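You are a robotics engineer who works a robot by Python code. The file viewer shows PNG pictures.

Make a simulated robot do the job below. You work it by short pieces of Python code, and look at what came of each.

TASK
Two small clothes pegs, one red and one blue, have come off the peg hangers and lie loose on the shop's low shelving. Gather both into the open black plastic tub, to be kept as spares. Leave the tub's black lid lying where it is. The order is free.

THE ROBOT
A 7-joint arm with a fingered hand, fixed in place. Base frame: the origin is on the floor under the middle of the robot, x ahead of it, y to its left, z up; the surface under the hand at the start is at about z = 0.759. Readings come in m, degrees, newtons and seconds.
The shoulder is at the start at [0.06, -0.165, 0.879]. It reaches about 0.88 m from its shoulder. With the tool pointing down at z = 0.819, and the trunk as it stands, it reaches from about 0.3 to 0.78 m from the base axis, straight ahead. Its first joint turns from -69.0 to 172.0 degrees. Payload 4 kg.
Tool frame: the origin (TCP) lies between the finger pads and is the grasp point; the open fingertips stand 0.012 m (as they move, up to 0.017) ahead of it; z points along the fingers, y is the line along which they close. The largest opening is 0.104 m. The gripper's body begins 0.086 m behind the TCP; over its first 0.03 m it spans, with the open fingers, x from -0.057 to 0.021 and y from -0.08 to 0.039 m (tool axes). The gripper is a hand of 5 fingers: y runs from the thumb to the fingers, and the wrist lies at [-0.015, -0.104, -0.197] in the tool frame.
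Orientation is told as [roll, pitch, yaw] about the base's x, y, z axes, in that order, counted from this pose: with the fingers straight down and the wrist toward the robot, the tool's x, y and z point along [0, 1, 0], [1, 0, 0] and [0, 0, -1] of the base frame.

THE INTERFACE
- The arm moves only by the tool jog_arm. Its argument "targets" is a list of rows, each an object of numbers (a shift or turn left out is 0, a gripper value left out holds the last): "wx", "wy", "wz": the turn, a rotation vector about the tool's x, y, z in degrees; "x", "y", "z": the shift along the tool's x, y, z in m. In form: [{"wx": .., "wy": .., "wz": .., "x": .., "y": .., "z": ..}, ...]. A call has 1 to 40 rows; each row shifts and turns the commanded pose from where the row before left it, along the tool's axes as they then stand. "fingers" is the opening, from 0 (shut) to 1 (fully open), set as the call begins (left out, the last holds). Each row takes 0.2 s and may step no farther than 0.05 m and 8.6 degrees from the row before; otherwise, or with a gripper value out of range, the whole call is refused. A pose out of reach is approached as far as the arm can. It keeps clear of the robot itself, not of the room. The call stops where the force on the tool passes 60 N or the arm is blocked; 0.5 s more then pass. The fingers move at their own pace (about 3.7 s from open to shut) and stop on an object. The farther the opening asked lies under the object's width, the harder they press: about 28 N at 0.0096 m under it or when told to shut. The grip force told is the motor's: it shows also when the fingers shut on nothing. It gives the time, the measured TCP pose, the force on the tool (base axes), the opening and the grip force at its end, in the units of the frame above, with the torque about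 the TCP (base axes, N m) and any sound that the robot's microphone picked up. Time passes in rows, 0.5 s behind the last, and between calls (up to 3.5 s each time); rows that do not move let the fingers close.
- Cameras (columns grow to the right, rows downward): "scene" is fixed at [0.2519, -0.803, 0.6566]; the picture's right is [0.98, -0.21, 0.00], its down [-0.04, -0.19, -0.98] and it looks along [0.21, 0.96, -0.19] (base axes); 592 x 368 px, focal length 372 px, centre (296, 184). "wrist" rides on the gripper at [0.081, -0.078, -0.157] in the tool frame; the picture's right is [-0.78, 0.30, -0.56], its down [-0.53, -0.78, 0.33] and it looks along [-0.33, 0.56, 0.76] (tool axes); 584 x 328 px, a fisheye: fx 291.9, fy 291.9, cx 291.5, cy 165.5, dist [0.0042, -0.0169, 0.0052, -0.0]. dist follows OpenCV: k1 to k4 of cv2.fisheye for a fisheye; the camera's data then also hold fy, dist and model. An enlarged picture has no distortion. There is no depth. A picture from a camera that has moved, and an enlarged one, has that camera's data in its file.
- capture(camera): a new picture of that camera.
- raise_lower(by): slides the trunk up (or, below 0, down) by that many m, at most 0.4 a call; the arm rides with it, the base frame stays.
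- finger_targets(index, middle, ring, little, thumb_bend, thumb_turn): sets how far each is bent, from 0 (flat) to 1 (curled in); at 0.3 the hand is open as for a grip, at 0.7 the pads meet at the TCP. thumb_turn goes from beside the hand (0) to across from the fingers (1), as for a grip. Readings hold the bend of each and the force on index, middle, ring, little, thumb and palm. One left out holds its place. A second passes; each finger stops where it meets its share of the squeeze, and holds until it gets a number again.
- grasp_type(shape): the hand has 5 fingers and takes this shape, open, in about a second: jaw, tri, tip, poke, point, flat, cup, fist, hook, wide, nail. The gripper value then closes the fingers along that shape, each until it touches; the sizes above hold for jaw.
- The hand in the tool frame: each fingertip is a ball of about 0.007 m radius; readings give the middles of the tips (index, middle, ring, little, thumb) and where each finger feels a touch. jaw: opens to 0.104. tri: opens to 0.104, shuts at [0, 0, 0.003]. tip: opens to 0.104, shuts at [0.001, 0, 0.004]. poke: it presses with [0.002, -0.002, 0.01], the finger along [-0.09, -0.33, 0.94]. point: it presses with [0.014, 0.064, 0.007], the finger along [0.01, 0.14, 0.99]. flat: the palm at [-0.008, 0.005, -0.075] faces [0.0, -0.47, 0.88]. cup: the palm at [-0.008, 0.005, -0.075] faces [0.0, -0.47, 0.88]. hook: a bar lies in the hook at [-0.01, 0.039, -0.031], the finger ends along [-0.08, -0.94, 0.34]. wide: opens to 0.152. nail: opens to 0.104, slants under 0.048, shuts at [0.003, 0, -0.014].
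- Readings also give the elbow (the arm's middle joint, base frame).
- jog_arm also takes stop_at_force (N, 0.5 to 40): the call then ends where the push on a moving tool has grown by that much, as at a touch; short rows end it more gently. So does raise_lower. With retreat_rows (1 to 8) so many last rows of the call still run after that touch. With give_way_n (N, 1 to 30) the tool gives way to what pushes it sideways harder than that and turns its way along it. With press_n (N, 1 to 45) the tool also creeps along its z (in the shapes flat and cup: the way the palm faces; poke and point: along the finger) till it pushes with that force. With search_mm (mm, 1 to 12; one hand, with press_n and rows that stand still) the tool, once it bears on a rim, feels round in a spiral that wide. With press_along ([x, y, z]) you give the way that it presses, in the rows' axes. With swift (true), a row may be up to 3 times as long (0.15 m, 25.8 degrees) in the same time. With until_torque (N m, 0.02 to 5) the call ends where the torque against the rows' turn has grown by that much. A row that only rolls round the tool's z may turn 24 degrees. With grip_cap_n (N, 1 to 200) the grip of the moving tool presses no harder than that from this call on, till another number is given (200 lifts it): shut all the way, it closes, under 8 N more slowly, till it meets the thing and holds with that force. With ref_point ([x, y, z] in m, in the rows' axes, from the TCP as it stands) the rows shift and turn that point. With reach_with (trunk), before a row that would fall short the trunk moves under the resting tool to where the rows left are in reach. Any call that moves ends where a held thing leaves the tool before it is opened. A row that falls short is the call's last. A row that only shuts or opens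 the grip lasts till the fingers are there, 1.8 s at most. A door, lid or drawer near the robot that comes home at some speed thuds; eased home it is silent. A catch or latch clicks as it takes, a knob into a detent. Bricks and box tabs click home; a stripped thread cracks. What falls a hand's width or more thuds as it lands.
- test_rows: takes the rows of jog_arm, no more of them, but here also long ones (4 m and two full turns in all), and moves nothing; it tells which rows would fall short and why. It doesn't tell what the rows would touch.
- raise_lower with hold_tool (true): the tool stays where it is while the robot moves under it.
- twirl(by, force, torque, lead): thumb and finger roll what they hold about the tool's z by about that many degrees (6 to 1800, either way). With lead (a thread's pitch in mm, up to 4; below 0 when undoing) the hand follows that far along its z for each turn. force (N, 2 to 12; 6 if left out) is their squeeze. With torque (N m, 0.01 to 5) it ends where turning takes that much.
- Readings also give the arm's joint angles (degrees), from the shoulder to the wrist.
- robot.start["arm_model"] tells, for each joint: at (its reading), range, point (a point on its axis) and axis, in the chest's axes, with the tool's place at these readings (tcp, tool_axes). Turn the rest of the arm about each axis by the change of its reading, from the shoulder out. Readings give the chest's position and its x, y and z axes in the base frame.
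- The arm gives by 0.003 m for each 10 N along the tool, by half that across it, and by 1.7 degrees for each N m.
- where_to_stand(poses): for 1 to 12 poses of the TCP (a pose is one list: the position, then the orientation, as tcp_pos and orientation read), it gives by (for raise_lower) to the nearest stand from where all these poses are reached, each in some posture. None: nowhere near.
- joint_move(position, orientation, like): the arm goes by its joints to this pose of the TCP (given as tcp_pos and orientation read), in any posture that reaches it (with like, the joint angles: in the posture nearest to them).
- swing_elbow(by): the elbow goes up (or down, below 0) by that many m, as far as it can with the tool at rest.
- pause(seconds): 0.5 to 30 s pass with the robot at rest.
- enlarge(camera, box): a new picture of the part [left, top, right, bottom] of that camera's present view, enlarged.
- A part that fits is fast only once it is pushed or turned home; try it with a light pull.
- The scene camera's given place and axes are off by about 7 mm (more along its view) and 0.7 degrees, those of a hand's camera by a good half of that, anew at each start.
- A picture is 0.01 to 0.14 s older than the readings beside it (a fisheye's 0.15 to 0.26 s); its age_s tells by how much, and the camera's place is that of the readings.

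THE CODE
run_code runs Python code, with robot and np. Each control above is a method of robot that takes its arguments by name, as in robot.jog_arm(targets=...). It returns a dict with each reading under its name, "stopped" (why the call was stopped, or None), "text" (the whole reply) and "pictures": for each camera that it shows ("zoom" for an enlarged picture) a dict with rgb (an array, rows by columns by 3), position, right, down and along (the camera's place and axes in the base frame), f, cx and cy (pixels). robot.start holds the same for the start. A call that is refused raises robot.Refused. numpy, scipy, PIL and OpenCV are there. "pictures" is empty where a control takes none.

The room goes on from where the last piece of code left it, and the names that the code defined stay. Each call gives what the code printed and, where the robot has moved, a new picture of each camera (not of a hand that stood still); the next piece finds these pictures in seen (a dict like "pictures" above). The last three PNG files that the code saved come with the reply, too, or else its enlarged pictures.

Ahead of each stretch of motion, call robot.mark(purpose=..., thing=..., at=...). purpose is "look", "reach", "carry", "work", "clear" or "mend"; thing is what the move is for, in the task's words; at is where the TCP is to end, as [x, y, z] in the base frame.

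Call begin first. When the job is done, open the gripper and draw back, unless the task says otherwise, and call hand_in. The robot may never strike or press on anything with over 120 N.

Request:
begin()

```text
The code runs in /workdir/runs/start0.
time: 0.0
tcp_pos: [0.4636, 0.1641, 0.824]
orientation: [0.0, 0.2, 0.0]
ft_force: [0.1, 0.4, -0.2]
ft_torque: [0.0, -0.02, -0.01]
width: 0.1035
finger_force: 0.1
shape: jaw
bend: [0.3, 0.3, 0.3, 0.3, 0.3, 0.97]
finger forces: [0.0, 0.1, 0.0, 0.0, 0.0, 0.1]
fingertips: [[0.0061, 0.0576, 0.0032], [-0.011, 0.0592, 0.0044], [-0.0278, 0.0592, 0.0005], [-0.0428, 0.0569, -0.0192], [0.0004, -0.0598, 0.0024]]
joint angles: [113.3, 4.3, -87.8, 99.8, -103.3, 93.4, -85.1]
elbow: [0.3709, -0.1706, 1.0135]
trunk travel left (down, up): [-0.374, 0.536]
chest position: [0.0025, -0.0017, 0.8797]
chest axes: [[1.0, 0.0004, -0.0026], [-0.0004, 1.0, 0.0006], [0.0026, -0.0006, 1.0]]
at 0 s; pictures: scene, wrist
```

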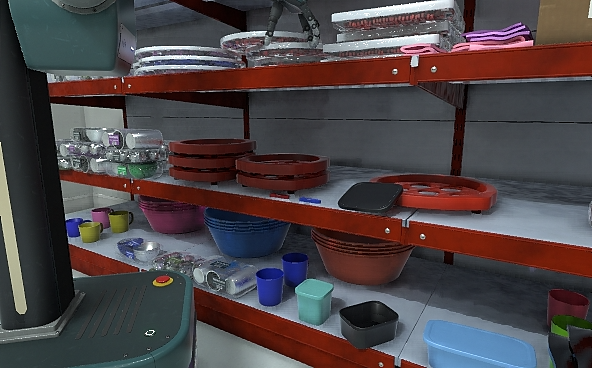

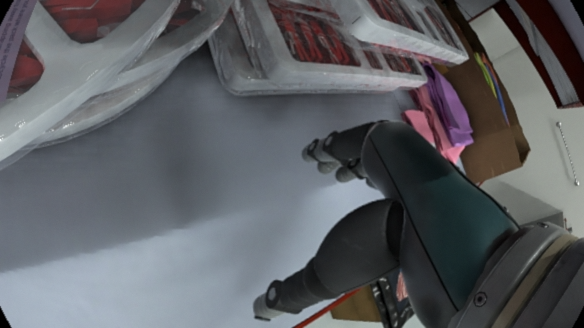

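```python
from PIL import Image
import json
print({k:v for k,v in robot.start.items() if k not in('pictures','text')})
for c,p in robot.start['pictures'].items():
    print(c,{k:v for k,v in p.items() if k!='rgb'})
def save(p,name,s=1):
    im=Image.fromarray(p['rgb'] if isinstance(p,dict) else p)
    if s!=1: im=im.resize((int(im.width*s),int(im.height*s)),Image.LANCZOS)
    im.save(name)
S=robot.start['pictures']['scene']
save(S,'a.png',2.5)
z1=robot.enlarge(camera='scene',box=[250,170,350,232])['pictures']['zoom']
save(z1,'b.png',2)
print({k:v for k,v in z1.items() if k!='rgb'},z1['rgb'].shape)
z2=robot.enlarge(camera='scene',box=[280,260,440,368])['pictures']['zoom']
save(z2,'c.png',2)
```

```text
{'stopped': None, 'time': 0.0, 'tcp_pos': [0.4636, 0.1641, 0.824], 'orientation': [0.0, 0.2, 0.0], 'ft_force': [0.1, 0.4, -0.2], 'ft_torque': [0.0, -0.02, -0.01], 'width': 0.1035, 'finger_force': 0.1, 'shape': 'jaw', 'bend': [0.3, 0.3, 0.3, 0.3, 0.3, 0.97], 'finger forces': [0.0, 0.1, 0.0, 0.0, 0.0, 0.1], 'fingertips': [[0.0061, 0.0576, 0.0032], [-0.011, 0.0592, 0.0044], [-0.0278, 0.0592, 0.0005], [-0.0428, 0.0569, -0.0192], [0.0004, -0.0598, 0.0024]], 'joint angles': [113.3, 4.3, -87.8, 99.8, -103.3, 93.4, -85.1], 'elbow': [0.3709, -0.1706, 1.0135], 'trunk travel left (down, up)': [-0.374, 0.536], 'chest position': [0.0025, -0.0017, 0.8797], 'chest axes': [[1.0, 0.0004, -0.0026], [-0.0004, 1.0, 0.0006], [0.0026, -0.0006, 1.0]], 'arm_model': {'at': [113.35, 4.32, -87.84, 99.84, -103.3, 93.37, -85.13], 'range': [[-66.0, 170.0], [-23.0, 147.0], [-147.0, 147.0], [2.0, 144.0], [-164.0, 164.0], [-115.0, 115.0], [-172.0, 172.0]], 'point': [[0.0577, -0.0945, 0.0001], [0.0577, -0.1645, 0.0002], [0.151, -0.1721, 0.0407], [0.3697, -0.17, 0.1366], [0.3773, -0.0663, 0.1442], [0.3549,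 0.1502, 0.1431], [0.3882, 0.1502, 0.0993]], 'axis': [[0.0, -1.0, 0.0006], [0.3987, -0.0006, -0.9171], [0.9145, -0.075, 0.3977], [-0.4011, -0.037, 0.9153], [-0.1031, 0.9947, -0.005], [-0.7935, -0.0853, -0.6025], [0.6048, -0.0004, -0.7964]], 'slides': [False, False, False, False, False, False, False], 'tcp': [0.4601, 0.1651, -0.0538], 'tool_axes': [[0.0, 1.0, -0.0006], [1.0, 0.0, 0.0037], [0.0037, -0.0006, -1.0]]}}
scene {'position': array([ 0.2519, -0.803 ,  0.6566]), 'right': array([ 0.9772, -0.2122,  0.    ]), 'down': array([-0.041 , -0.1889, -0.9811]), 'along': array([ 0.2082,  0.9588, -0.1933]), 'f': 371.6, 'cx': 296.0, 'cy': 184.0, 'age_s': 0.095}
wrist {'position': array([0.386 , 0.2443, 0.9805]), 'right': array([ 0.297 , -0.7772,  0.5548]), 'down': array([-0.7775, -0.5341, -0.3319]), 'along': array([ 0.5543, -0.3328, -0.7629]), 'f': 291.9, 'cx': 291.5, 'cy': 165.5, 'fy': 291.9, 'dist': array([ 0.0042, -0.0169,  0.0052, -0.    ]), 'model': 'fisheye', 'age_s': 0.23}
{'position': array([ 0.2519, -0.803 ,  0.6566]), 'right': array([ 0.9772, -0.2122,  0.    ]), 'down': array([-0.041 , -0.1889, -0.9811]), 'along': array([ 0.2082,  0.9588, -0.1933]), 'f': 2199.8, 'cx': 272.3, 'cy': 83.4, 'age_s': 0.095} (368, 592, 3)
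at 0 s; pictures: a.png, b.png, c.png
```

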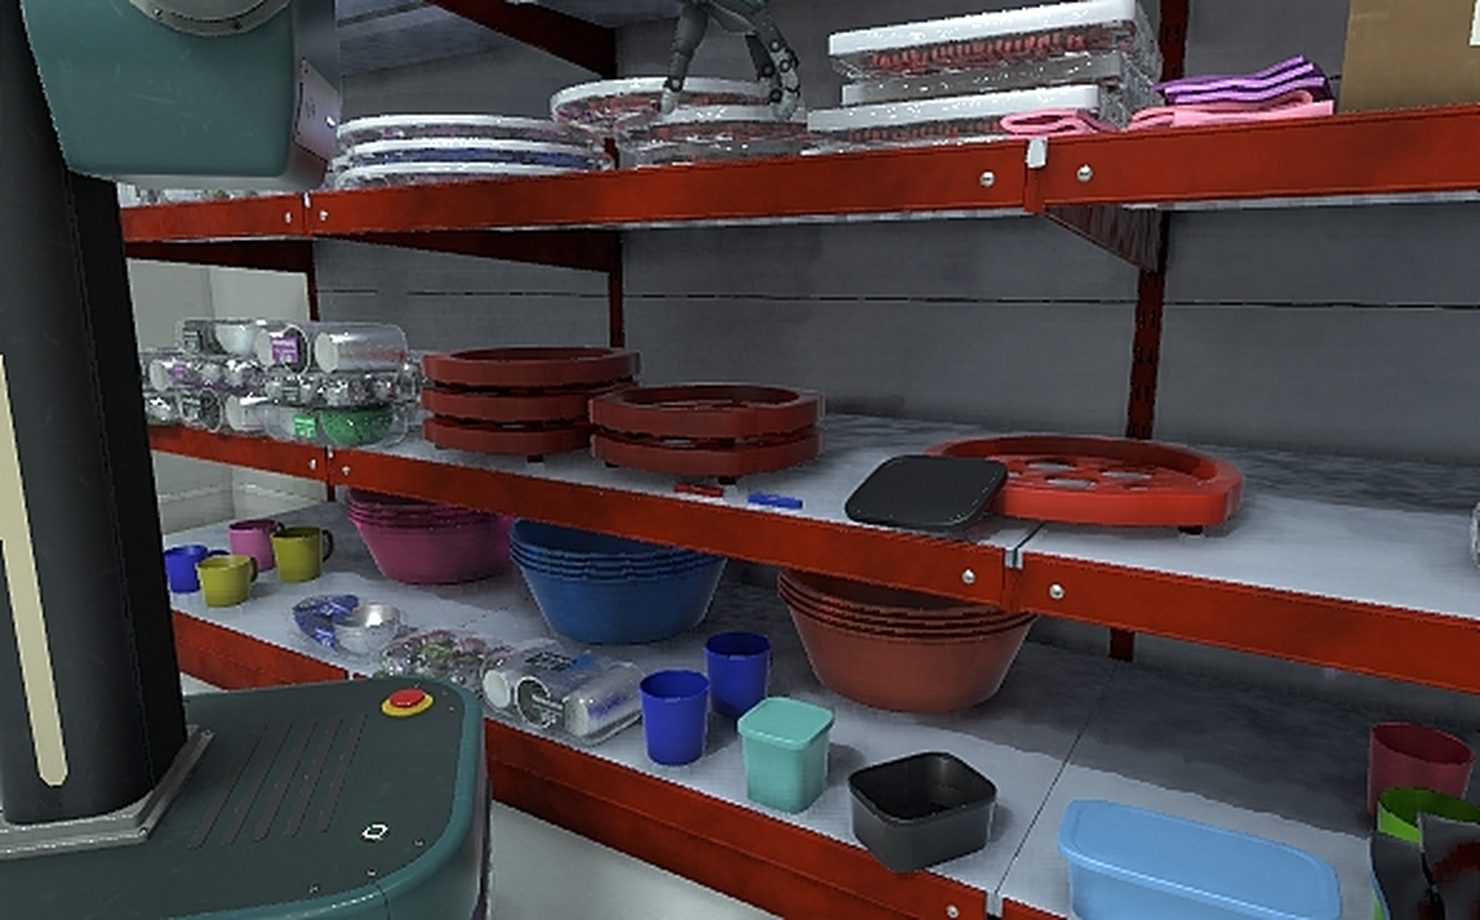

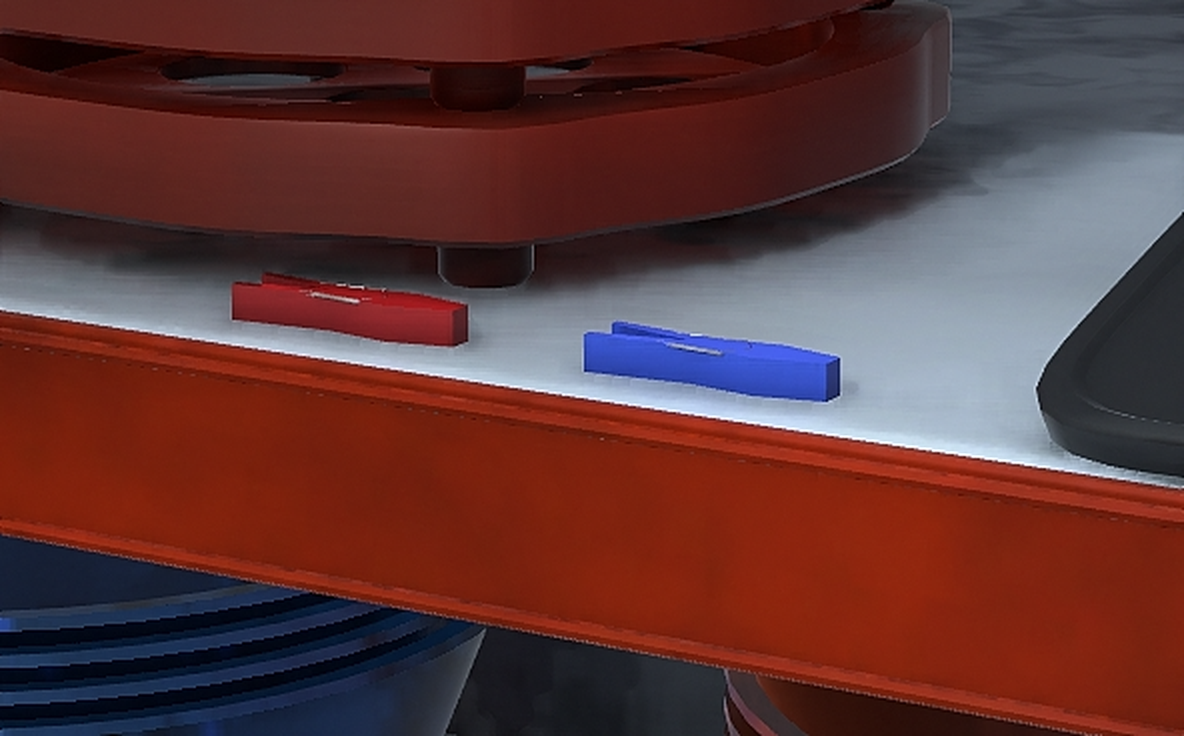

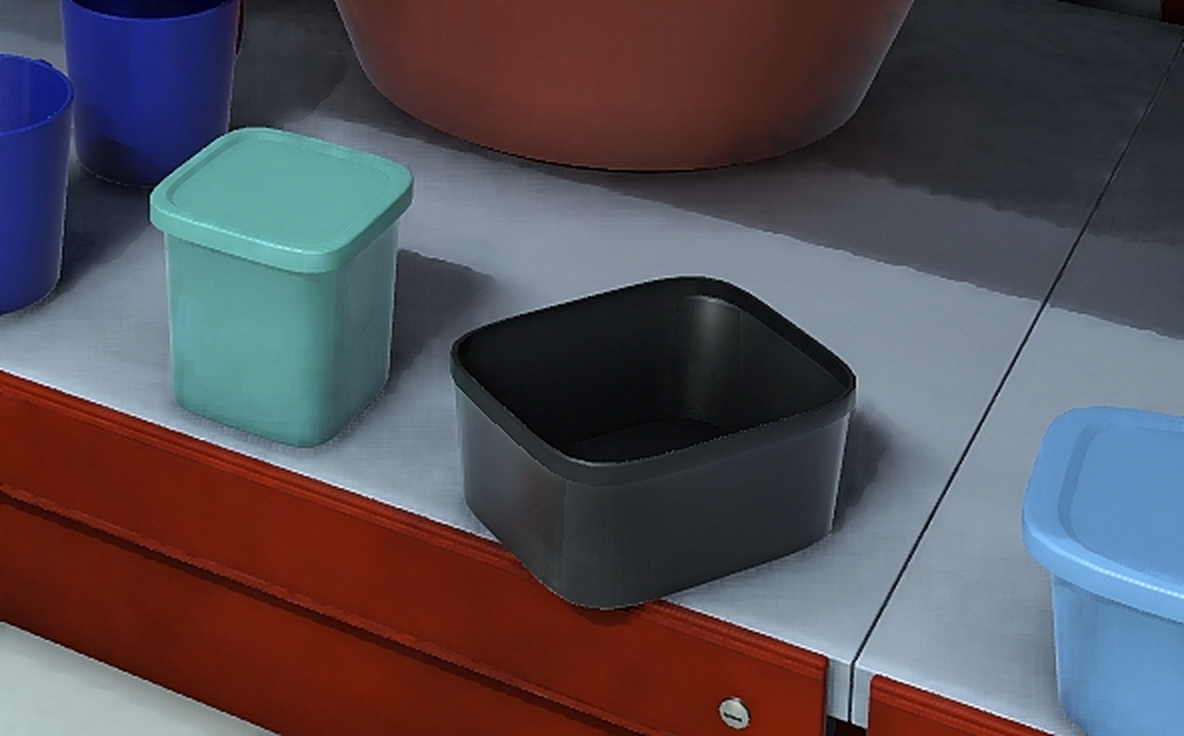

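```python
def zoom(cam,box,name=None,s=2):
    z=robot.enlarge(camera=cam,box=box)['pictures']['zoom']
    if name: save(z,name,s)
    return z
z3=zoom('scene',[220,0,460,149],'a.png',2.5)
z4=zoom('scene',[30,50,270,199],'b.png',2.5)
z5=zoom('scene',[320,150,520,274],'c.png',2.5)
for z in (z2,z3,z4,z5): print(z['f'],z['cx'],z['cy'])
```

```text
1266.2 77.9 -259.0
916.6 187.5 453.9
916.6 656.1 330.8
1099.9 -71.0 101.1
at 0 s; pictures: a.png, b.png, c.png
```

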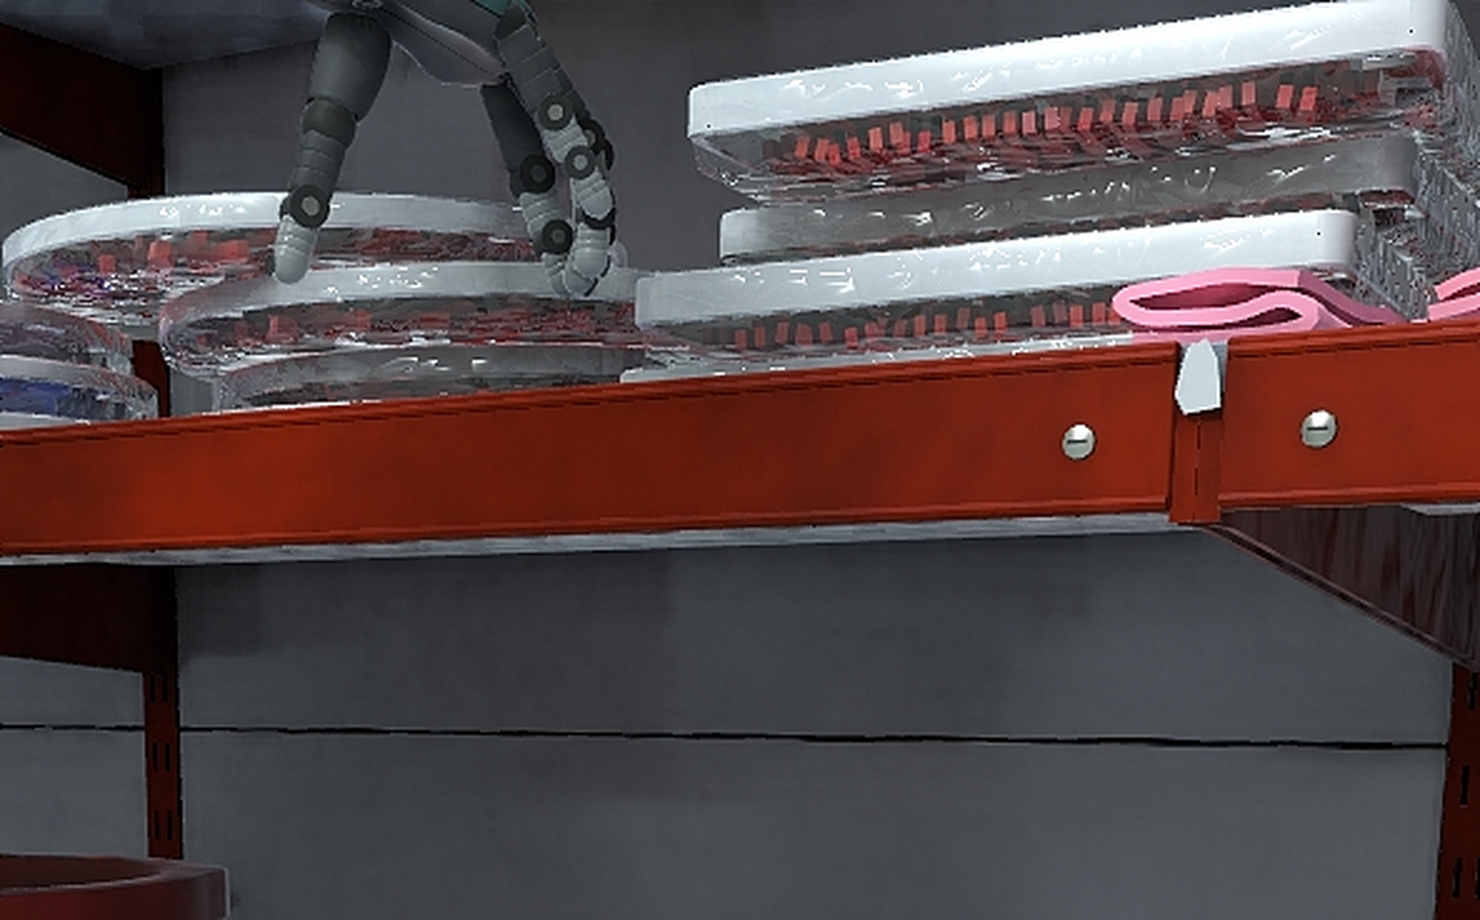

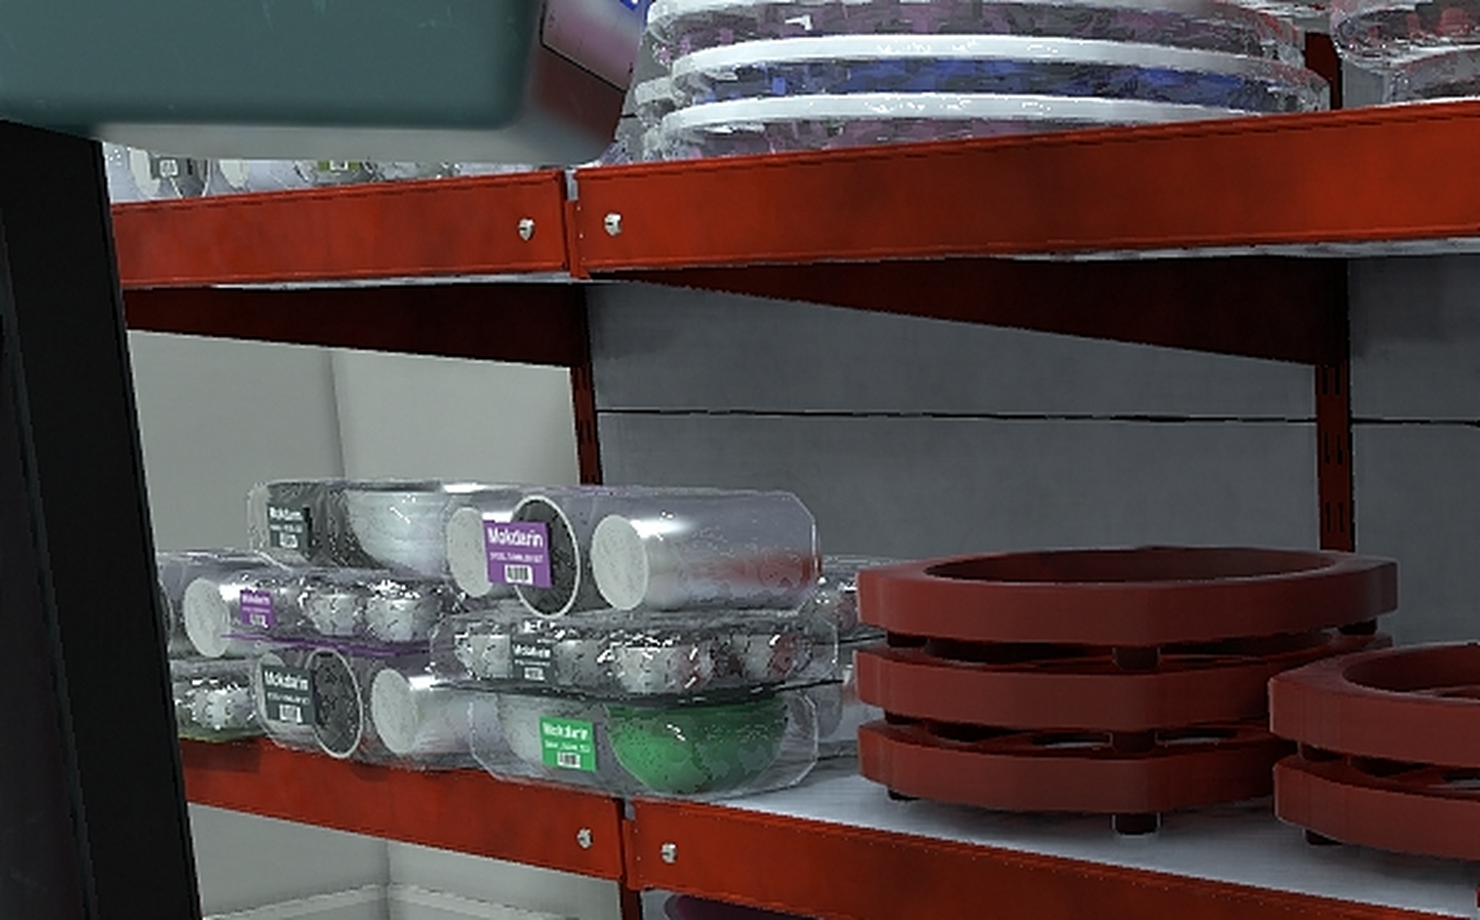

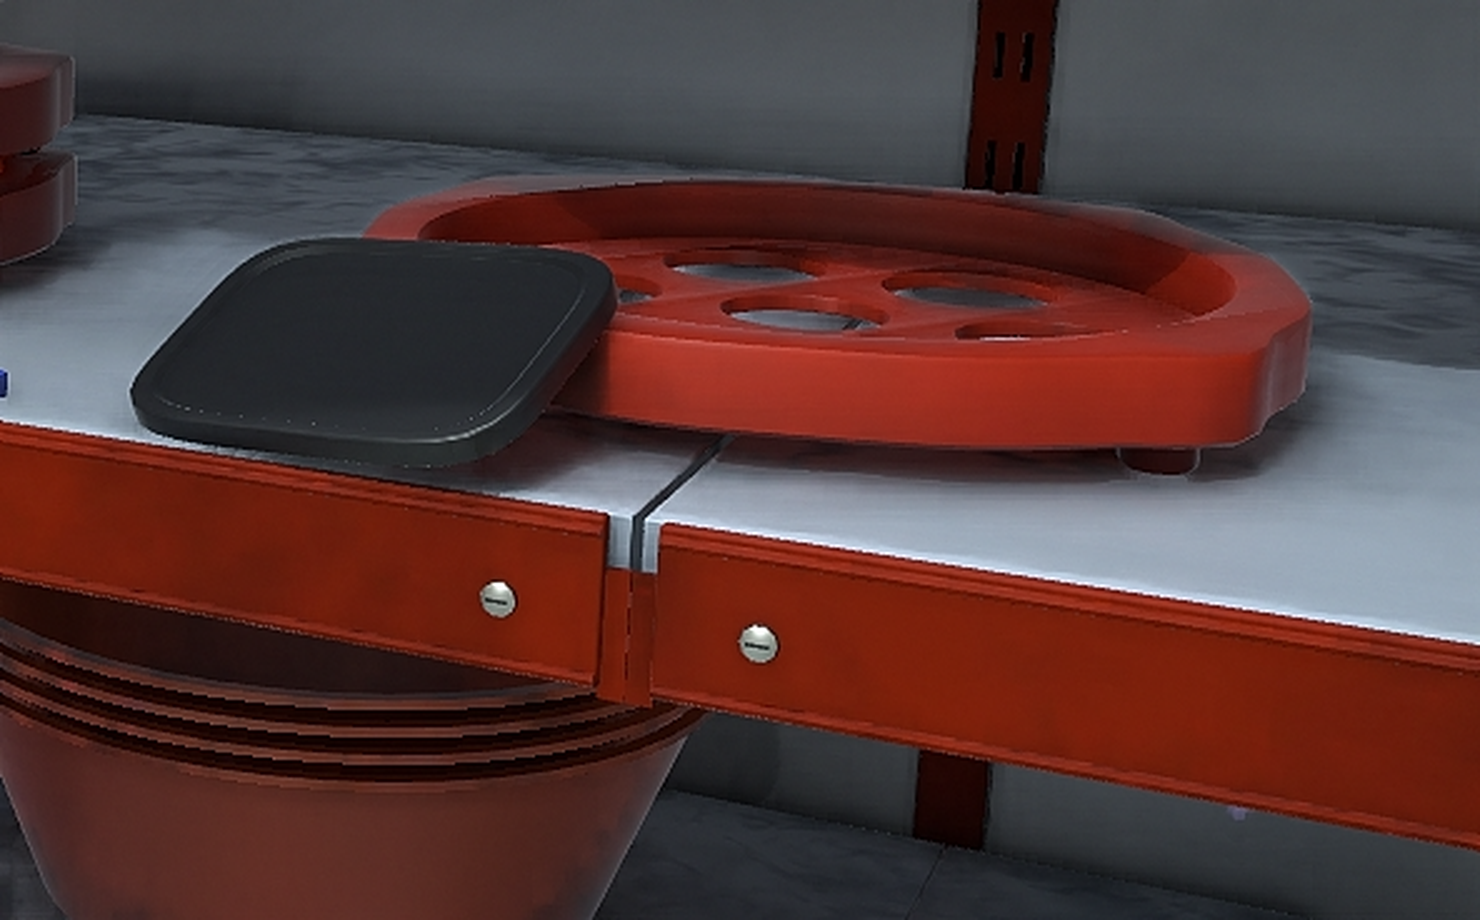

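```python
from scipy.spatial.transform import Rotation as Rot
np.set_printoptions(precision=4,suppress=True,linewidth=160)
import cv2
def ray(p,u,v,s=1):
    u=(u+.5)/s-.5; v=(v+.5)/s-.5
    if p.get('model')=='fisheye':
        K=np.array([[p['f'],0,p['cx']],[0,p['fy'],p['cy']],[0,0,1]])
        x,y=cv2.fisheye.undistortPoints(np.array([[[u,v]]],float),K,np.array(p['dist'],float))[0,0]
    else: x=(u-p['cx'])/p['f']; y=(v-p['cy'])/p['f']
    d=x*np.array(p['right'])+y*np.array(p['down'])+np.array(p['along'])
    return np.array(p['position']),d/np.linalg.norm(d)
def onz(p,u,v,z,s=1):
    o,d=ray(p,u,v,s); return o+d*(z-o[2])/d[2]
def proj(p,X,s=1):
    X=np.atleast_2d(X)-p['position']
    c=np.stack([X@p['right'],X@p['down'],X@p['along']],1)
    if p.get('model')=='fisheye':
        r=np.hypot(c[:,0],c[:,1]); th=np.arctan2(r,c[:,2]); k=p['dist']
        td=th*(1+k[0]*th**2+k[1]*th**4+k[2]*th**6+k[3]*th**8)
        uv=np.stack([p['cx']+p['f']*td*c[:,0]/r,p['cy']+p['fy']*td*c[:,1]/r],1)
    else: uv=np.stack([p['cx']+p['f']*c[:,0]/c[:,2],p['cy']+p['f']*c[:,1]/c[:,2]],1)
    return (uv+.5)*s-.5
R0=np.array([[0,1,0],[1,0,0],[0,0,-1.]]).T
def Rof(o): return Rot.from_euler('xyz',o,degrees=True).as_matrix()@R0
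def oof(R): return Rot.from_matrix(R@R0.T).as_euler('xyz',degrees=True)
st=robot.start
R=Rof(st['orientation']);P=np.array(st['tcp_pos'])
tips=P+np.array(st['fingertips'])@R.T
print(tips); print(proj(z3,tips,2.5))
print('top',onz(z3,1202,339,.759,2.5),onz(z4,572,168,.759,2.5))
for zz in (.42,.44,.46,.48):
    a=onz(z5,637,518,zz,2.5);b=onz(z4,628,798,zz,2.5)
    print('mid',a,b,np.linalg.norm(a-b),np.degrees(np.arctan2(*(b-a)[[1,0]])))
for zz in (.10,.12,.14,.16,.18):
    a=onz(z2,850,665,zz,2);b=onz(z2,0,370,zz,2);c=onz(S,348,675,zz,2.5)
    print('low',a,b,c,np.degrees(np.arctan2(*(b-a)[[1,0]])))
save(st['pictures']['wrist'],'a.png',2.5)
```

```text
[[0.5212 0.1702 0.8206]
 [0.5228 0.1531 0.8194]
 [0.5228 0.1363 0.8233]
 [0.5206 0.1213 0.843 ]
 [0.4038 0.1645 0.8218]]
[[605.0455 284.0212]
 [619.9494 280.2866]
 [631.5587 263.0771]
 [637.4309 203.6145]
 [328.9583 267.9672]]
top [ 0.6226 -0.1399  0.759 ] [-0.019   0.4742  0.759 ]
mid [ 0.6577 -0.081   0.42  ] [-0.0406  0.5795  0.42  ] 0.9612578705368466 136.59644812991417
mid [ 0.6234 -0.142   0.44  ] [-0.0159  0.4626  0.44  ] 0.8800019220552872 136.59644812991417
mid [ 0.5891 -0.2031  0.46  ] [0.0088 0.3458 0.46  ] 0.7987459735737279 136.59644812991414
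mid [ 0.5548 -0.2641  0.48  ] [0.0335 0.2289 0.48  ] 0.7174900250921686 136.59644812991414
low [ 0.6422 -0.1088  0.1   ] [0.3903 0.1355 0.1   ] [-0.0325  0.5302  0.1   ] 135.8752952632944
low [ 0.6281 -0.1337  0.12  ] [0.3853 0.1018 0.12  ] [-0.0223  0.4823  0.12  ] 135.87529526329442
low [ 0.6141 -0.1587  0.14  ] [0.3803 0.0681 0.14  ] [-0.0121  0.4344  0.14  ] 135.8752952632944
low [ 0.6001 -0.1836  0.16  ] [0.3753 0.0343 0.16  ] [-0.0018  0.3865  0.16  ] 135.8752952632944
low [ 0.5861 -0.2086  0.18  ] [0.3704 0.0006 0.18  ] [0.0084 0.3386 0.18  ] 135.8752952632944
at 0 s; pictures: a.png
```

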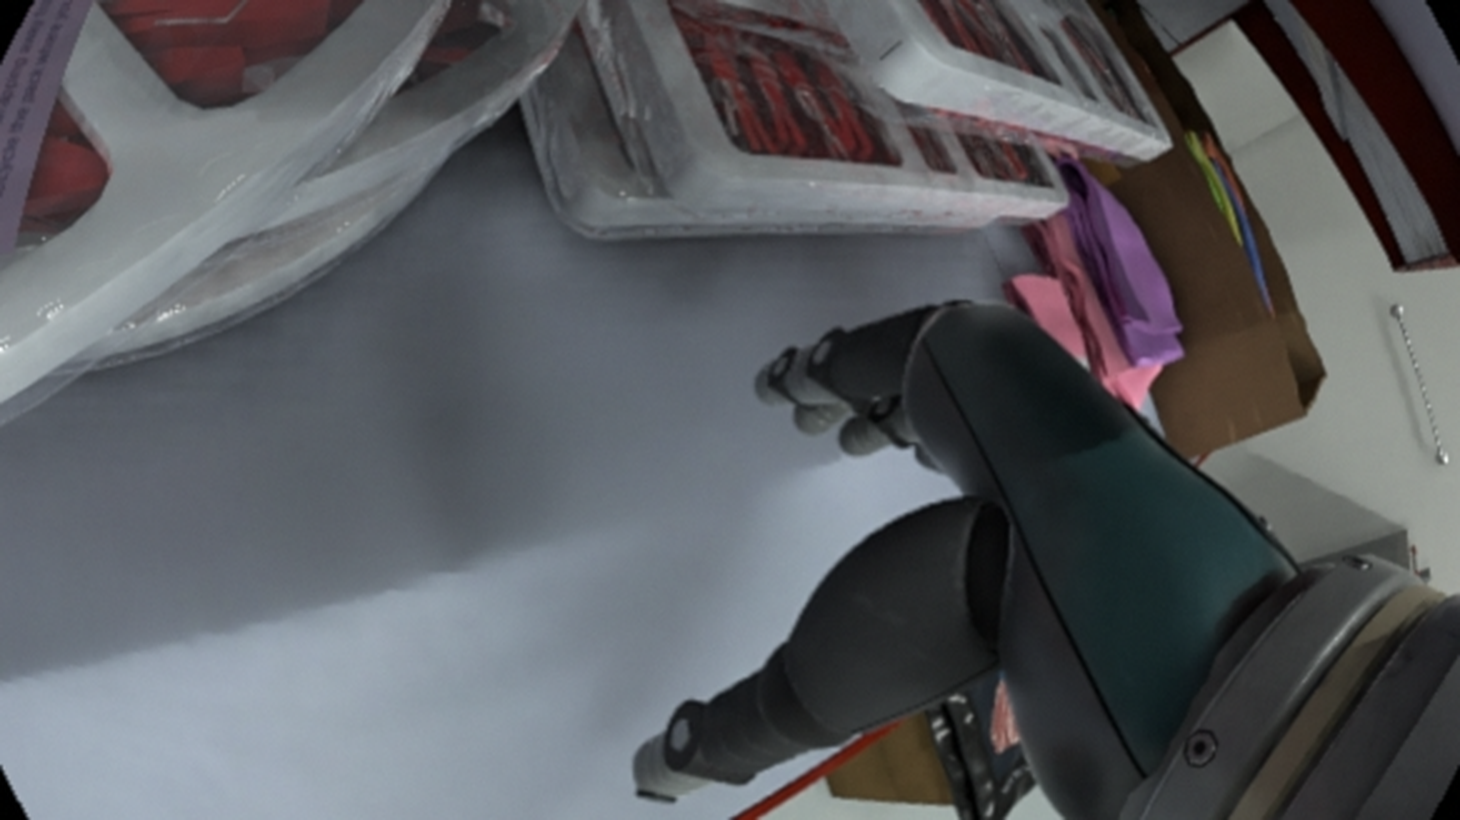

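```python
W0=st['pictures']['wrist']
print(proj(W0,tips,2.5))
for uv in [(733,816),(865,735),(1195,460)]:
    X=onz(W0,*uv,.759,2.5);print(X, X[:2]@[np.cos(np.radians(45.3)),np.sin(np.radians(45.3))])
def corr(p,yaw=-0.7,dp=(0.005,0,0),pitch=0):
    q=dict(p);Rz=Rot.from_euler('z',yaw,degrees=True).as_matrix()@Rot.from_rotvec(np.radians(pitch)*np.array(p['right'])).as_matrix()
    for k in('right','down','along'): q[k]=Rz@p[k]
    q['position']=p['position']+np.array(dp);return q
print(proj(corr(z3),tips,2.5))
a=onz(corr(z3),1202,339,.759,2.5);b=onz(corr(z4),572,168,.759,2.5);print(a,b)
ang=np.radians(45.6);n=np.array([np.cos(ang),np.sin(ang),0]);t=np.array([-np.sin(ang),np.cos(ang),0])
def nt(X): X=np.array(X);return np.array([X@n,X@t,X[...,2]]).T
print(nt(a),nt(b))
c1=corr(z1);c2=corr(z2);c5=corr(z5);cS=corr(S)
for nm,uv in dict(redtail=(233,319),rednose=(452,346),rednose2=(467,343),bluetail=(585,371),bluenose=(826,401),bluenose2=(840,397),foot=(486,280),edge=(600,398),lid=(1045,430)).items():
    X=onz(c1,*uv,.44,2);print(nm,X,nt(X))
for h in (.012,.015,.018):
  for uv in [(0,203),(200,230),(450,243),(520,244),(700,220),(900,160)]:
    X=onz(c1,*uv,.44+h,2);print('trolley',h,nt(X))
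print('back',nt(onz(c5,1005,195,.44,2.5)))
for nm,uv in dict(l=(465,505),f=(600,608),r=(833,535)).items():
    X=onz(c2,*uv,.122,2);print(nm,X,nt(X))
for nm,uv in dict(l=(451,355),f=(600,478),r=(857,385),b=(700,277),c=(653,372)).items():
    X=onz(c2,*uv,.18,2);print(nm,X,nt(X))
zw=zoom('wrist',[440,0,584,130],'a.png',2)
z6=zoom('scene',[220,140,350,221],'b.png',2.5)
z7=zoom('scene',[60,0,300,149],'c.png',2.5)
```

```text
[[759.1865 373.5265]
 [799.7537 401.2627]
 [846.1286 425.4274]
 [921.199  436.1819]
 [641.2249 761.2536]]
[0.4041 0.0915 0.759 ] 0.3493221289089103
[0.4528 0.0409 0.759 ] 0.3475668032913952
[ 0.8108 -0.3169  0.759 ] 0.34508115267283795
[[563.9452 283.8138]
 [578.6443 280.1009]
 [589.9963 262.9002]
 [595.4807 203.4154]
 [287.0484 267.1334]]
[ 0.6357 -0.1444  0.759 ] [0.0017 0.4774 0.759 ]
[ 0.3416 -0.5553  0.759 ] [0.3423 0.3328 0.759 ]
redtail [0.3993 0.1178 0.44  ] [ 0.3635 -0.2028  0.44  ]
rednose [0.4404 0.0826 0.44  ] [ 0.3672 -0.2569  0.44  ]
rednose2 [0.444  0.0846 0.44  ] [ 0.3711 -0.2581  0.44  ]
bluetail [0.4626 0.0548 0.44  ] [ 0.3628 -0.2922  0.44  ]
bluenose [0.5039 0.0195 0.44  ] [ 0.3664 -0.3464  0.44  ]
bluenose2 [0.5075 0.022  0.44  ] [ 0.3708 -0.3473  0.44  ]
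foot [0.4609 0.1434 0.44  ] [ 0.4249 -0.229   0.44  ]
edge [0.4603 0.032  0.44  ] [ 0.3449 -0.3065  0.44  ]
lid [ 0.539  -0.0123  0.44  ] [ 0.3683 -0.3937  0.44  ]
trolley 0.012 [ 0.3899 -0.1184  0.452 ]
trolley 0.012 [ 0.3895 -0.1755  0.452 ]
trolley 0.012 [ 0.4071 -0.2308  0.452 ]
trolley 0.012 [ 0.4143 -0.2446  0.452 ]
trolley 0.012 [ 0.4576 -0.2658  0.452 ]
trolley 0.012 [ 0.5447 -0.2722  0.452 ]
trolley 0.015 [ 0.3784 -0.1276  0.455 ]
trolley 0.015 [ 0.378  -0.1838  0.455 ]
trolley 0.015 [ 0.3953 -0.2384  0.455 ]
trolley 0.015 [ 0.4024 -0.2519  0.455 ]
trolley 0.015 [ 0.4451 -0.2728  0.455 ]
trolley 0.015 [ 0.531  -0.2792  0.455 ]
trolley 0.018 [ 0.3669 -0.1368  0.458 ]
trolley 0.018 [ 0.3665 -0.1922  0.458 ]
trolley 0.018 [ 0.3836 -0.2459  0.458 ]
trolley 0.018 [ 0.3906 -0.2593  0.458 ]
trolley 0.018 [ 0.4326 -0.2798  0.458 ]
trolley 0.018 [ 0.5172 -0.2861  0.458 ]
back [ 0.9435 -0.5602  0.44  ]
l [ 0.5482 -0.0295  0.122 ] [ 0.3625 -0.4124  0.122 ]
f [ 0.5724 -0.0952  0.122 ] [ 0.3324 -0.4756  0.122 ]
r [ 0.6681 -0.0754  0.122 ] [ 0.4135 -0.5301  0.122 ]
l [ 0.5425 -0.0269  0.18  ] [ 0.3603 -0.4064  0.18  ]
f [ 0.5645 -0.1092  0.18  ] [ 0.3169 -0.4797  0.18  ]
r [ 0.6731 -0.077   0.18  ] [ 0.4159 -0.5348  0.18  ]
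b [0.6521 0.0044 0.18  ] [ 0.4594 -0.4628  0.18  ]
c [ 0.6076 -0.0534  0.18  ] [ 0.387  -0.4715  0.18  ]
at 0 s; pictures: a.png, b.png, c.png
```

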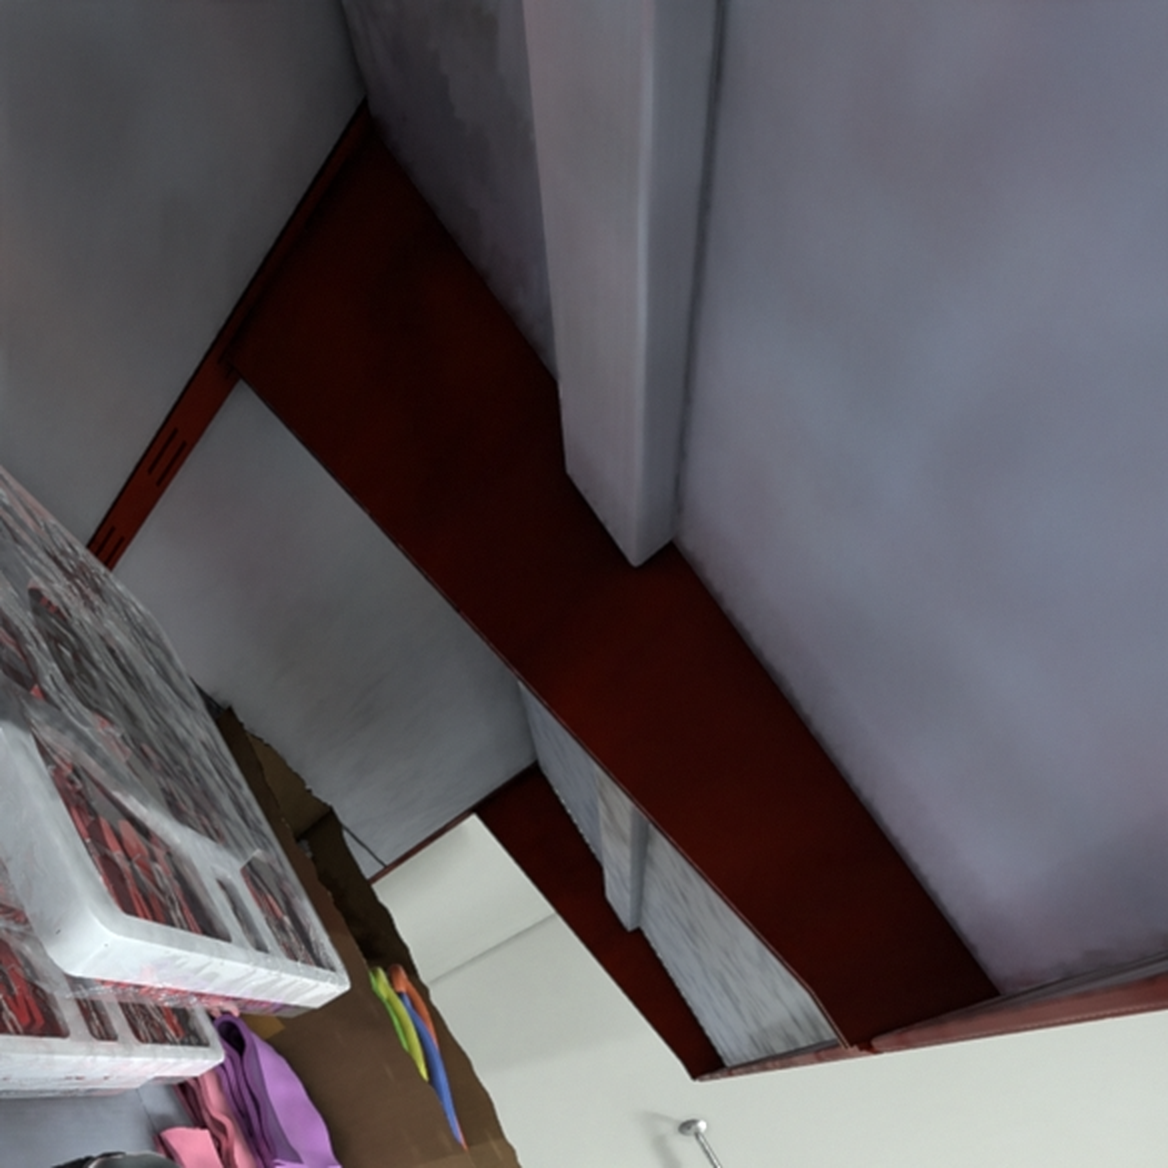

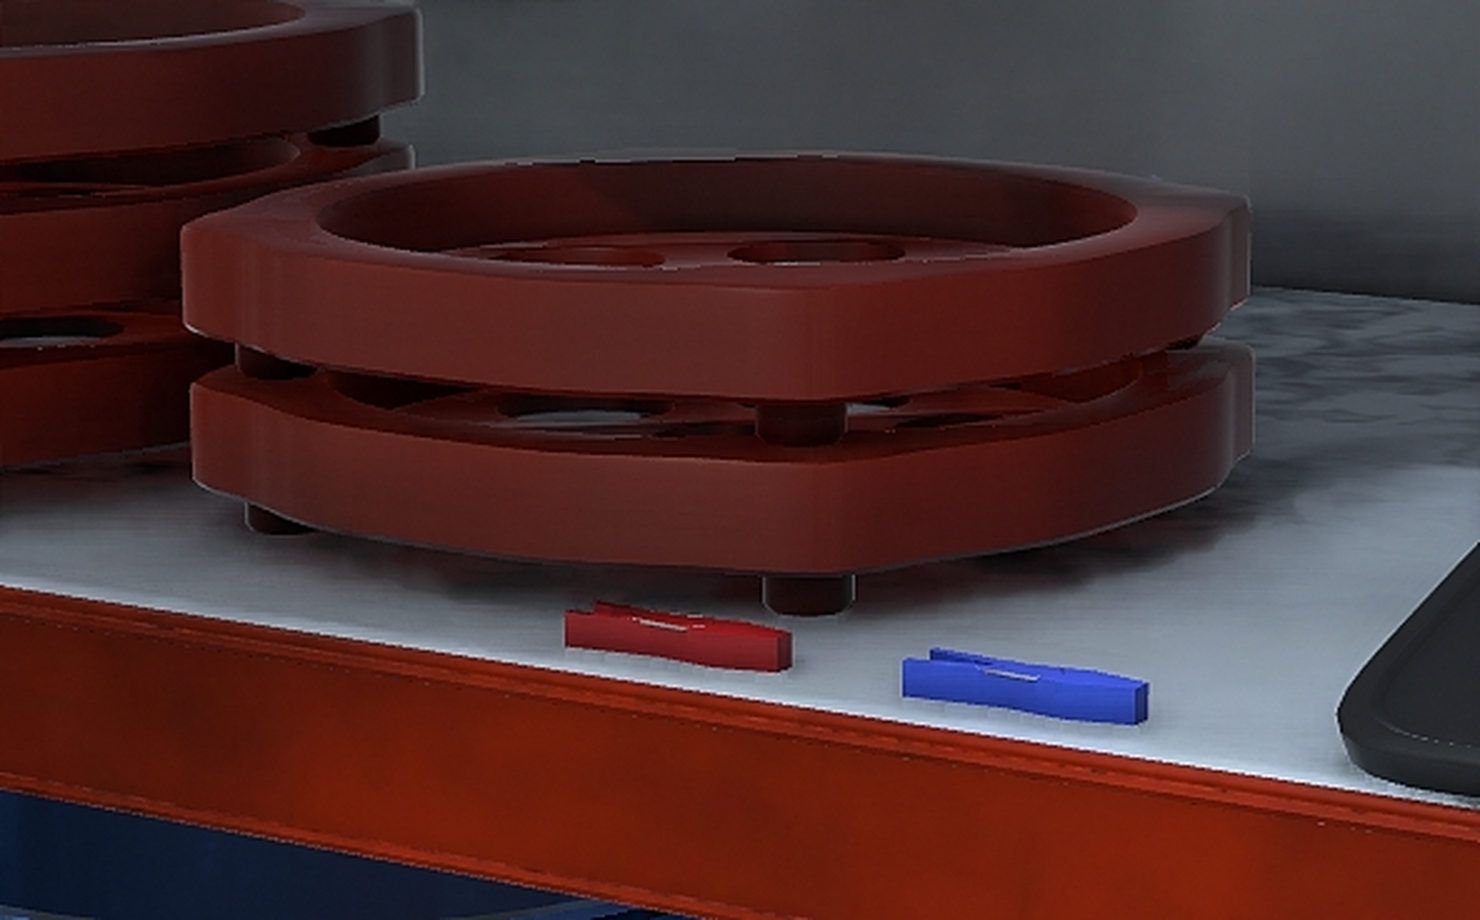

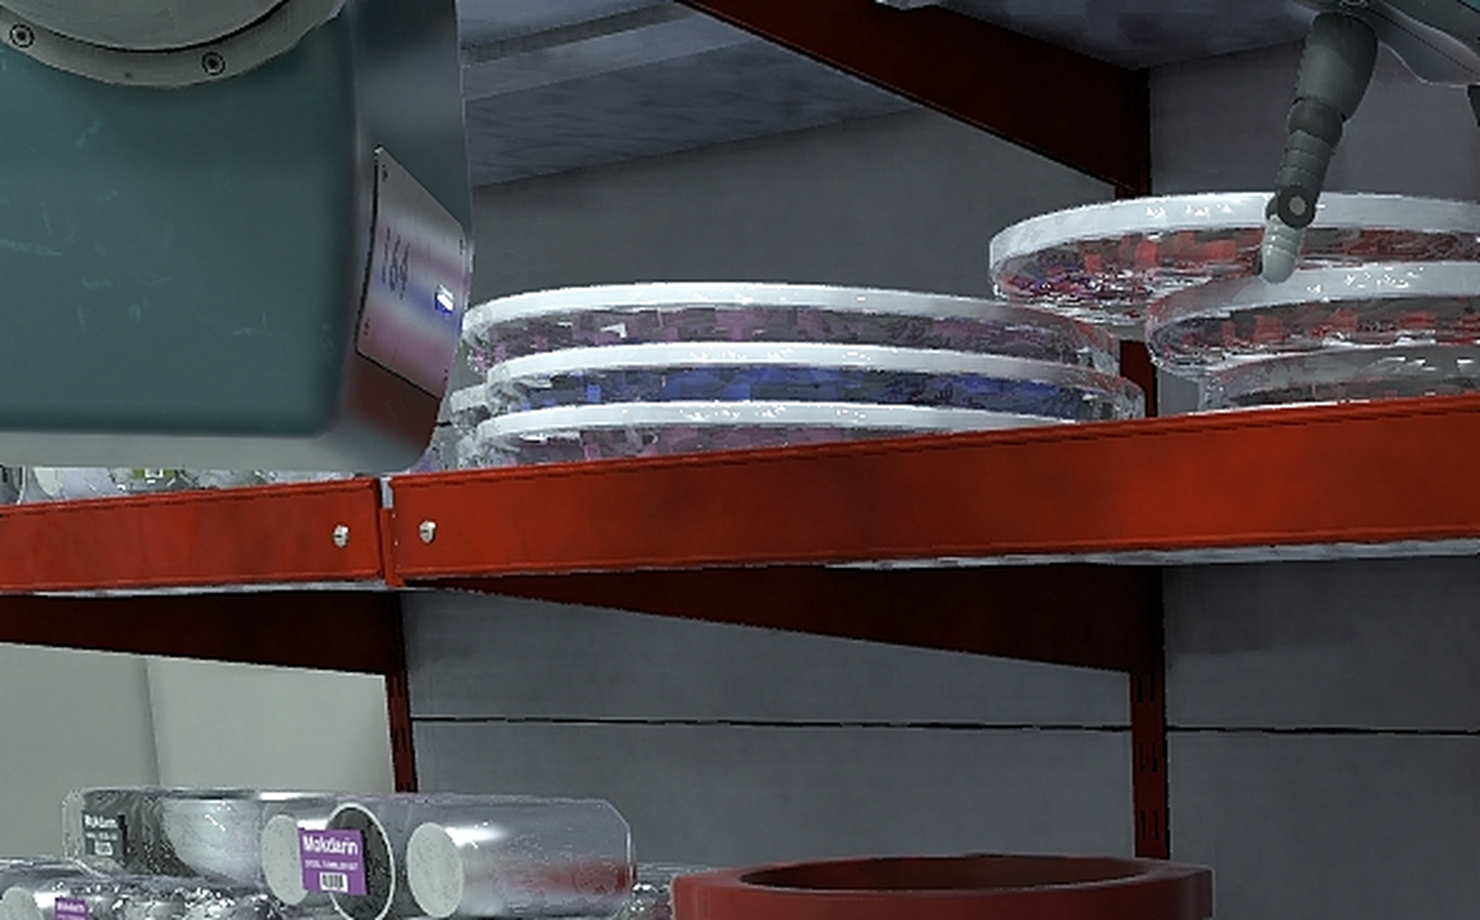

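```python
o,d=ray(zw,855,1048,2); k=(-0.555-o@t)/(d@t); print('upper lip',nt(o+k*d))
def B(nn,tt,z): return nn*n+tt*t+np.array([0,0,z])
from scipy.interpolate import PchipInterpolator, CubicSpline
from scipy.spatial.transform import Slerp
def rows_from(poses,P0,Rs):
    rows=[];Pp=np.array(P0,float);Rp=Rs
    for Pn,Rn in poses:
        d=Rp.T@(Pn-Pp); w=Rot.from_matrix(Rp.T@Rn).as_rotvec(degrees=True)
        rows.append(dict(x=float(d[0]),y=float(d[1]),z=float(d[2]),wx=float(w[0]),wy=float(w[1]),wz=float(w[2])))
        Pp,Rp=Pn,Rn
    return rows
def plan(cur,wps,step=0.03,astep=6,blend=0.04,ease=True):
    """wps: list of (pos, orientation); corners rounded, eased ends"""
    P0=np.array(cur['tcp_pos']);Rs=Rof(cur['orientation'])
    Ps=[P0]+[np.array(w[0],float) for w in wps]; Rr=Rot.from_matrix([Rs]+[Rof(w[1]) for w in wps])
    L=[0]
    for i in range(len(wps)):
        L.append(L[-1]+max(np.linalg.norm(Ps[i+1]-Ps[i]),np.degrees((Rr[i].inv()*Rr[i+1]).magnitude())*step/astep,1e-5))
    L=np.array(L);Ps=np.array(Ps);sl=Slerp(L,Rr)
    lin=lambda s:np.array([np.interp(s,L,Ps[:,j]) for j in range(3)])
    def pos(s):
        for i in range(1,len(L)-1):
            b=min(blend,(L[i]-L[i-1])/2,(L[i+1]-L[i])/2)
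            if abs(s-L[i])<b:
                u=(s-L[i]+b)/(2*b);return (1-u)**2*lin(L[i]-b)+2*u*(1-u)*Ps[i]+u*u*lin(L[i]+b)
        return lin(s)
    N=max(1,int(np.ceil(L[-1]/step)))
    w=np.ones(N)
    if ease and N>=2: w=np.r_[0.4,0.75,np.ones(max(N-2,0)),0.7,0.35]
    ss=np.minimum(np.cumsum(w)/w.sum()*L[-1],L[-1])
    poses=[(pos(s),sl(s).as_matrix()) for s in ss]
    return rows_from(poses,P0,Rs),poses
YAW=45.6
print(robot.where_to_stand(poses=[list(B(.372,-.32,.445))+[0,0,YAW],list(B(.372,-.23,.445))+[0,-20,YAW],list(B(.387,-.47,.15))+[0,-15,YAW],list(B(.26,-.4,.3))+[0,-15,YAW]])['text'])
rows,poses=plan(st,[(B(.26,-.32,.824),[0,0,YAW])])
print(len(rows));r=robot.test_rows(targets=rows);print(r)
am=st['arm_model']
def fk(q,chest=(0.0025,-0.0017,0.8797)):
    T=np.eye(4);pts=[]
    for i in range(7):
        a=np.array(am['axis'][i]);p=np.array(am['point'][i])
        pts.append(T[:3,:3]@p+T[:3,3])
        Ri=Rot.from_rotvec(a/np.linalg.norm(a)*np.radians(q[i]-am['at'][i])).as_matrix()
        M=np.eye(4);M[:3,:3]=Ri;M[:3,3]=p-Ri@p;T=T@M
    return T[:3,:3]@am['tcp']+T[:3,3]+chest,T[:3,:3]@np.array(am['tool_axes']).T,np.array(pts)+chest
from scipy.optimize import least_squares
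rng=np.array(am['range'])
def ik(P,R,q0,chest):
    def f(q):
        p,r,_=fk(q,chest);return np.r_[(p-P)*100,Rot.from_matrix(r.T@R).as_rotvec()*30,(q-q0)*0.002]
    s=least_squares(f,np.clip(q0,rng[:,0]+.1,rng[:,1]-.1),bounds=(rng[:,0],rng[:,1]));return s.x
q=np.array(st['joint angles']);ch=np.array(st['chest position'])
for Pn,Rn in poses:
    q=ik(Pn,Rn,q,ch);pts=fk(q,ch)[2];print(q.round(0),nt(pts[3]),nt(pts[5]),nt(Pn+Rn@[.081,-.078,-.157]))
ch2=ch-[0,0,.27]
for Pn,oo in [(B(.26,-.32,.55),[0,0,YAW]),(B(.372,-.32,.445),[0,0,YAW]),(B(.27,-.38,.47),[0,-10,YAW]),(B(.27,-.45,.25),[0,-15,YAW]),(B(.387,-.47,.15),[0,-15,YAW]),(B(.372,-.23,.445),[0,-20,YAW])]:
    q=ik(Pn,Rof(oo),q,ch2);pts=fk(q,ch2)[2];print(q.round(0),nt(pts[3]),nt(pts[5]))
```

```text
upper lip [ 0.4228 -0.555   1.0375]
by: -0.3
10
{'stopped': None, 'text': 'every row is in reach\nfingertips at the last pose, as now bent (base frame): [[0.447, 0.008, 0.821], [0.46, -0.003, 0.82], [0.472, -0.015, 0.824], [0.481, -0.027, 0.843], [0.369, -0.08, 0.822]]', 'every row is in reach': '', 'fingertips at the last pose, as now bent (base frame)': [[0.447, 0.008, 0.821], [0.46, -0.003, 0.82], [0.472, -0.015, 0.824], [0.481, -0.027, 0.843], [0.369, -0.08, 0.822]], 'pictures': {}}
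[ 113.    7.  -88.  102. -103.   92.  -87.] [ 0.1288 -0.3959  1.0134] [ 0.347  -0.1611  1.0216] [ 0.4321 -0.1094  0.9813]
[ 112.   11.  -87.  106. -104.   90.  -90.] [ 0.1095 -0.413   1.0102] [ 0.3261 -0.1769  1.0216] [ 0.4072 -0.1192  0.9812]
[ 112.   17.  -86.  112. -103.   88.  -96.] [ 0.082  -0.4338  1.0042] [ 0.2991 -0.1985  1.0215] [ 0.3742 -0.1332  0.9812]
[ 111.   23.  -85.  116. -103.   85. -102.] [ 0.0527 -0.4521  0.9962] [ 0.273  -0.2205  1.0215] [ 0.3414 -0.1482  0.9812]
[ 110.   29.  -83.  120. -102.   82. -109.] [ 0.0216 -0.4674  0.9867] [ 0.2477 -0.2429  1.0214] [ 0.3089 -0.1643  0.9812]
[ 109.   35.  -82.  123.  -99.   80. -116.] [-0.0109 -0.4794  0.9757] [ 0.2235 -0.2655  1.0214] [ 0.2767 -0.1813  0.9811]
[ 107.   41.  -80.  126.  -97.   77. -125.] [-0.0441 -0.4877  0.9639] [ 0.2002 -0.2882  1.0214] [ 0.2451 -0.1994  0.9811]
[ 106.   47.  -78.  127.  -93.   75. -134.] [-0.0773 -0.4922  0.9517] [ 0.1779 -0.3111  1.0213] [ 0.214  -0.2183  0.981 ]
[ 105.   51.  -77.  128.  -90.   73. -142.] [-0.1001 -0.4931  0.9434] [ 0.1629 -0.327   1.0213] [ 0.1926 -0.232   0.981 ]
[ 104.   53.  -76.  128.  -88.   73. -145.] [-0.1112 -0.4929  0.9393] [ 0.1555 -0.335   1.0213] [ 0.182 -0.239  0.981]
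[ 104.   53.  -77.  129.  -88.   72. -145.] [-0.1117 -0.4931  0.6675] [ 0.1555 -0.335   0.7473]
[  92.   37.  -87.  115. -108.   63. -142.] [-0.0105 -0.4932  0.6214] [ 0.2675 -0.335   0.6423]
[  90.   64.  -83.  130. -104.   52. -154.] [-0.1729 -0.4859  0.6141] [ 0.1329 -0.395   0.6461]
[  63.   63.  -93.  110. -125.   18. -164.] [-0.1799 -0.4742  0.5315] [ 0.118  -0.465   0.4135]
[  64.   37. -103.   78. -117.    7. -168.] [-0.0358 -0.4734  0.4848] [ 0.235  -0.4849  0.3135]
[  78.   34.  -81.  134. -144.   65. -119.] [-0.0005 -0.4861  0.5515] [ 0.2064 -0.245   0.5946]
at 0 s; pictures: scene, wrist
```

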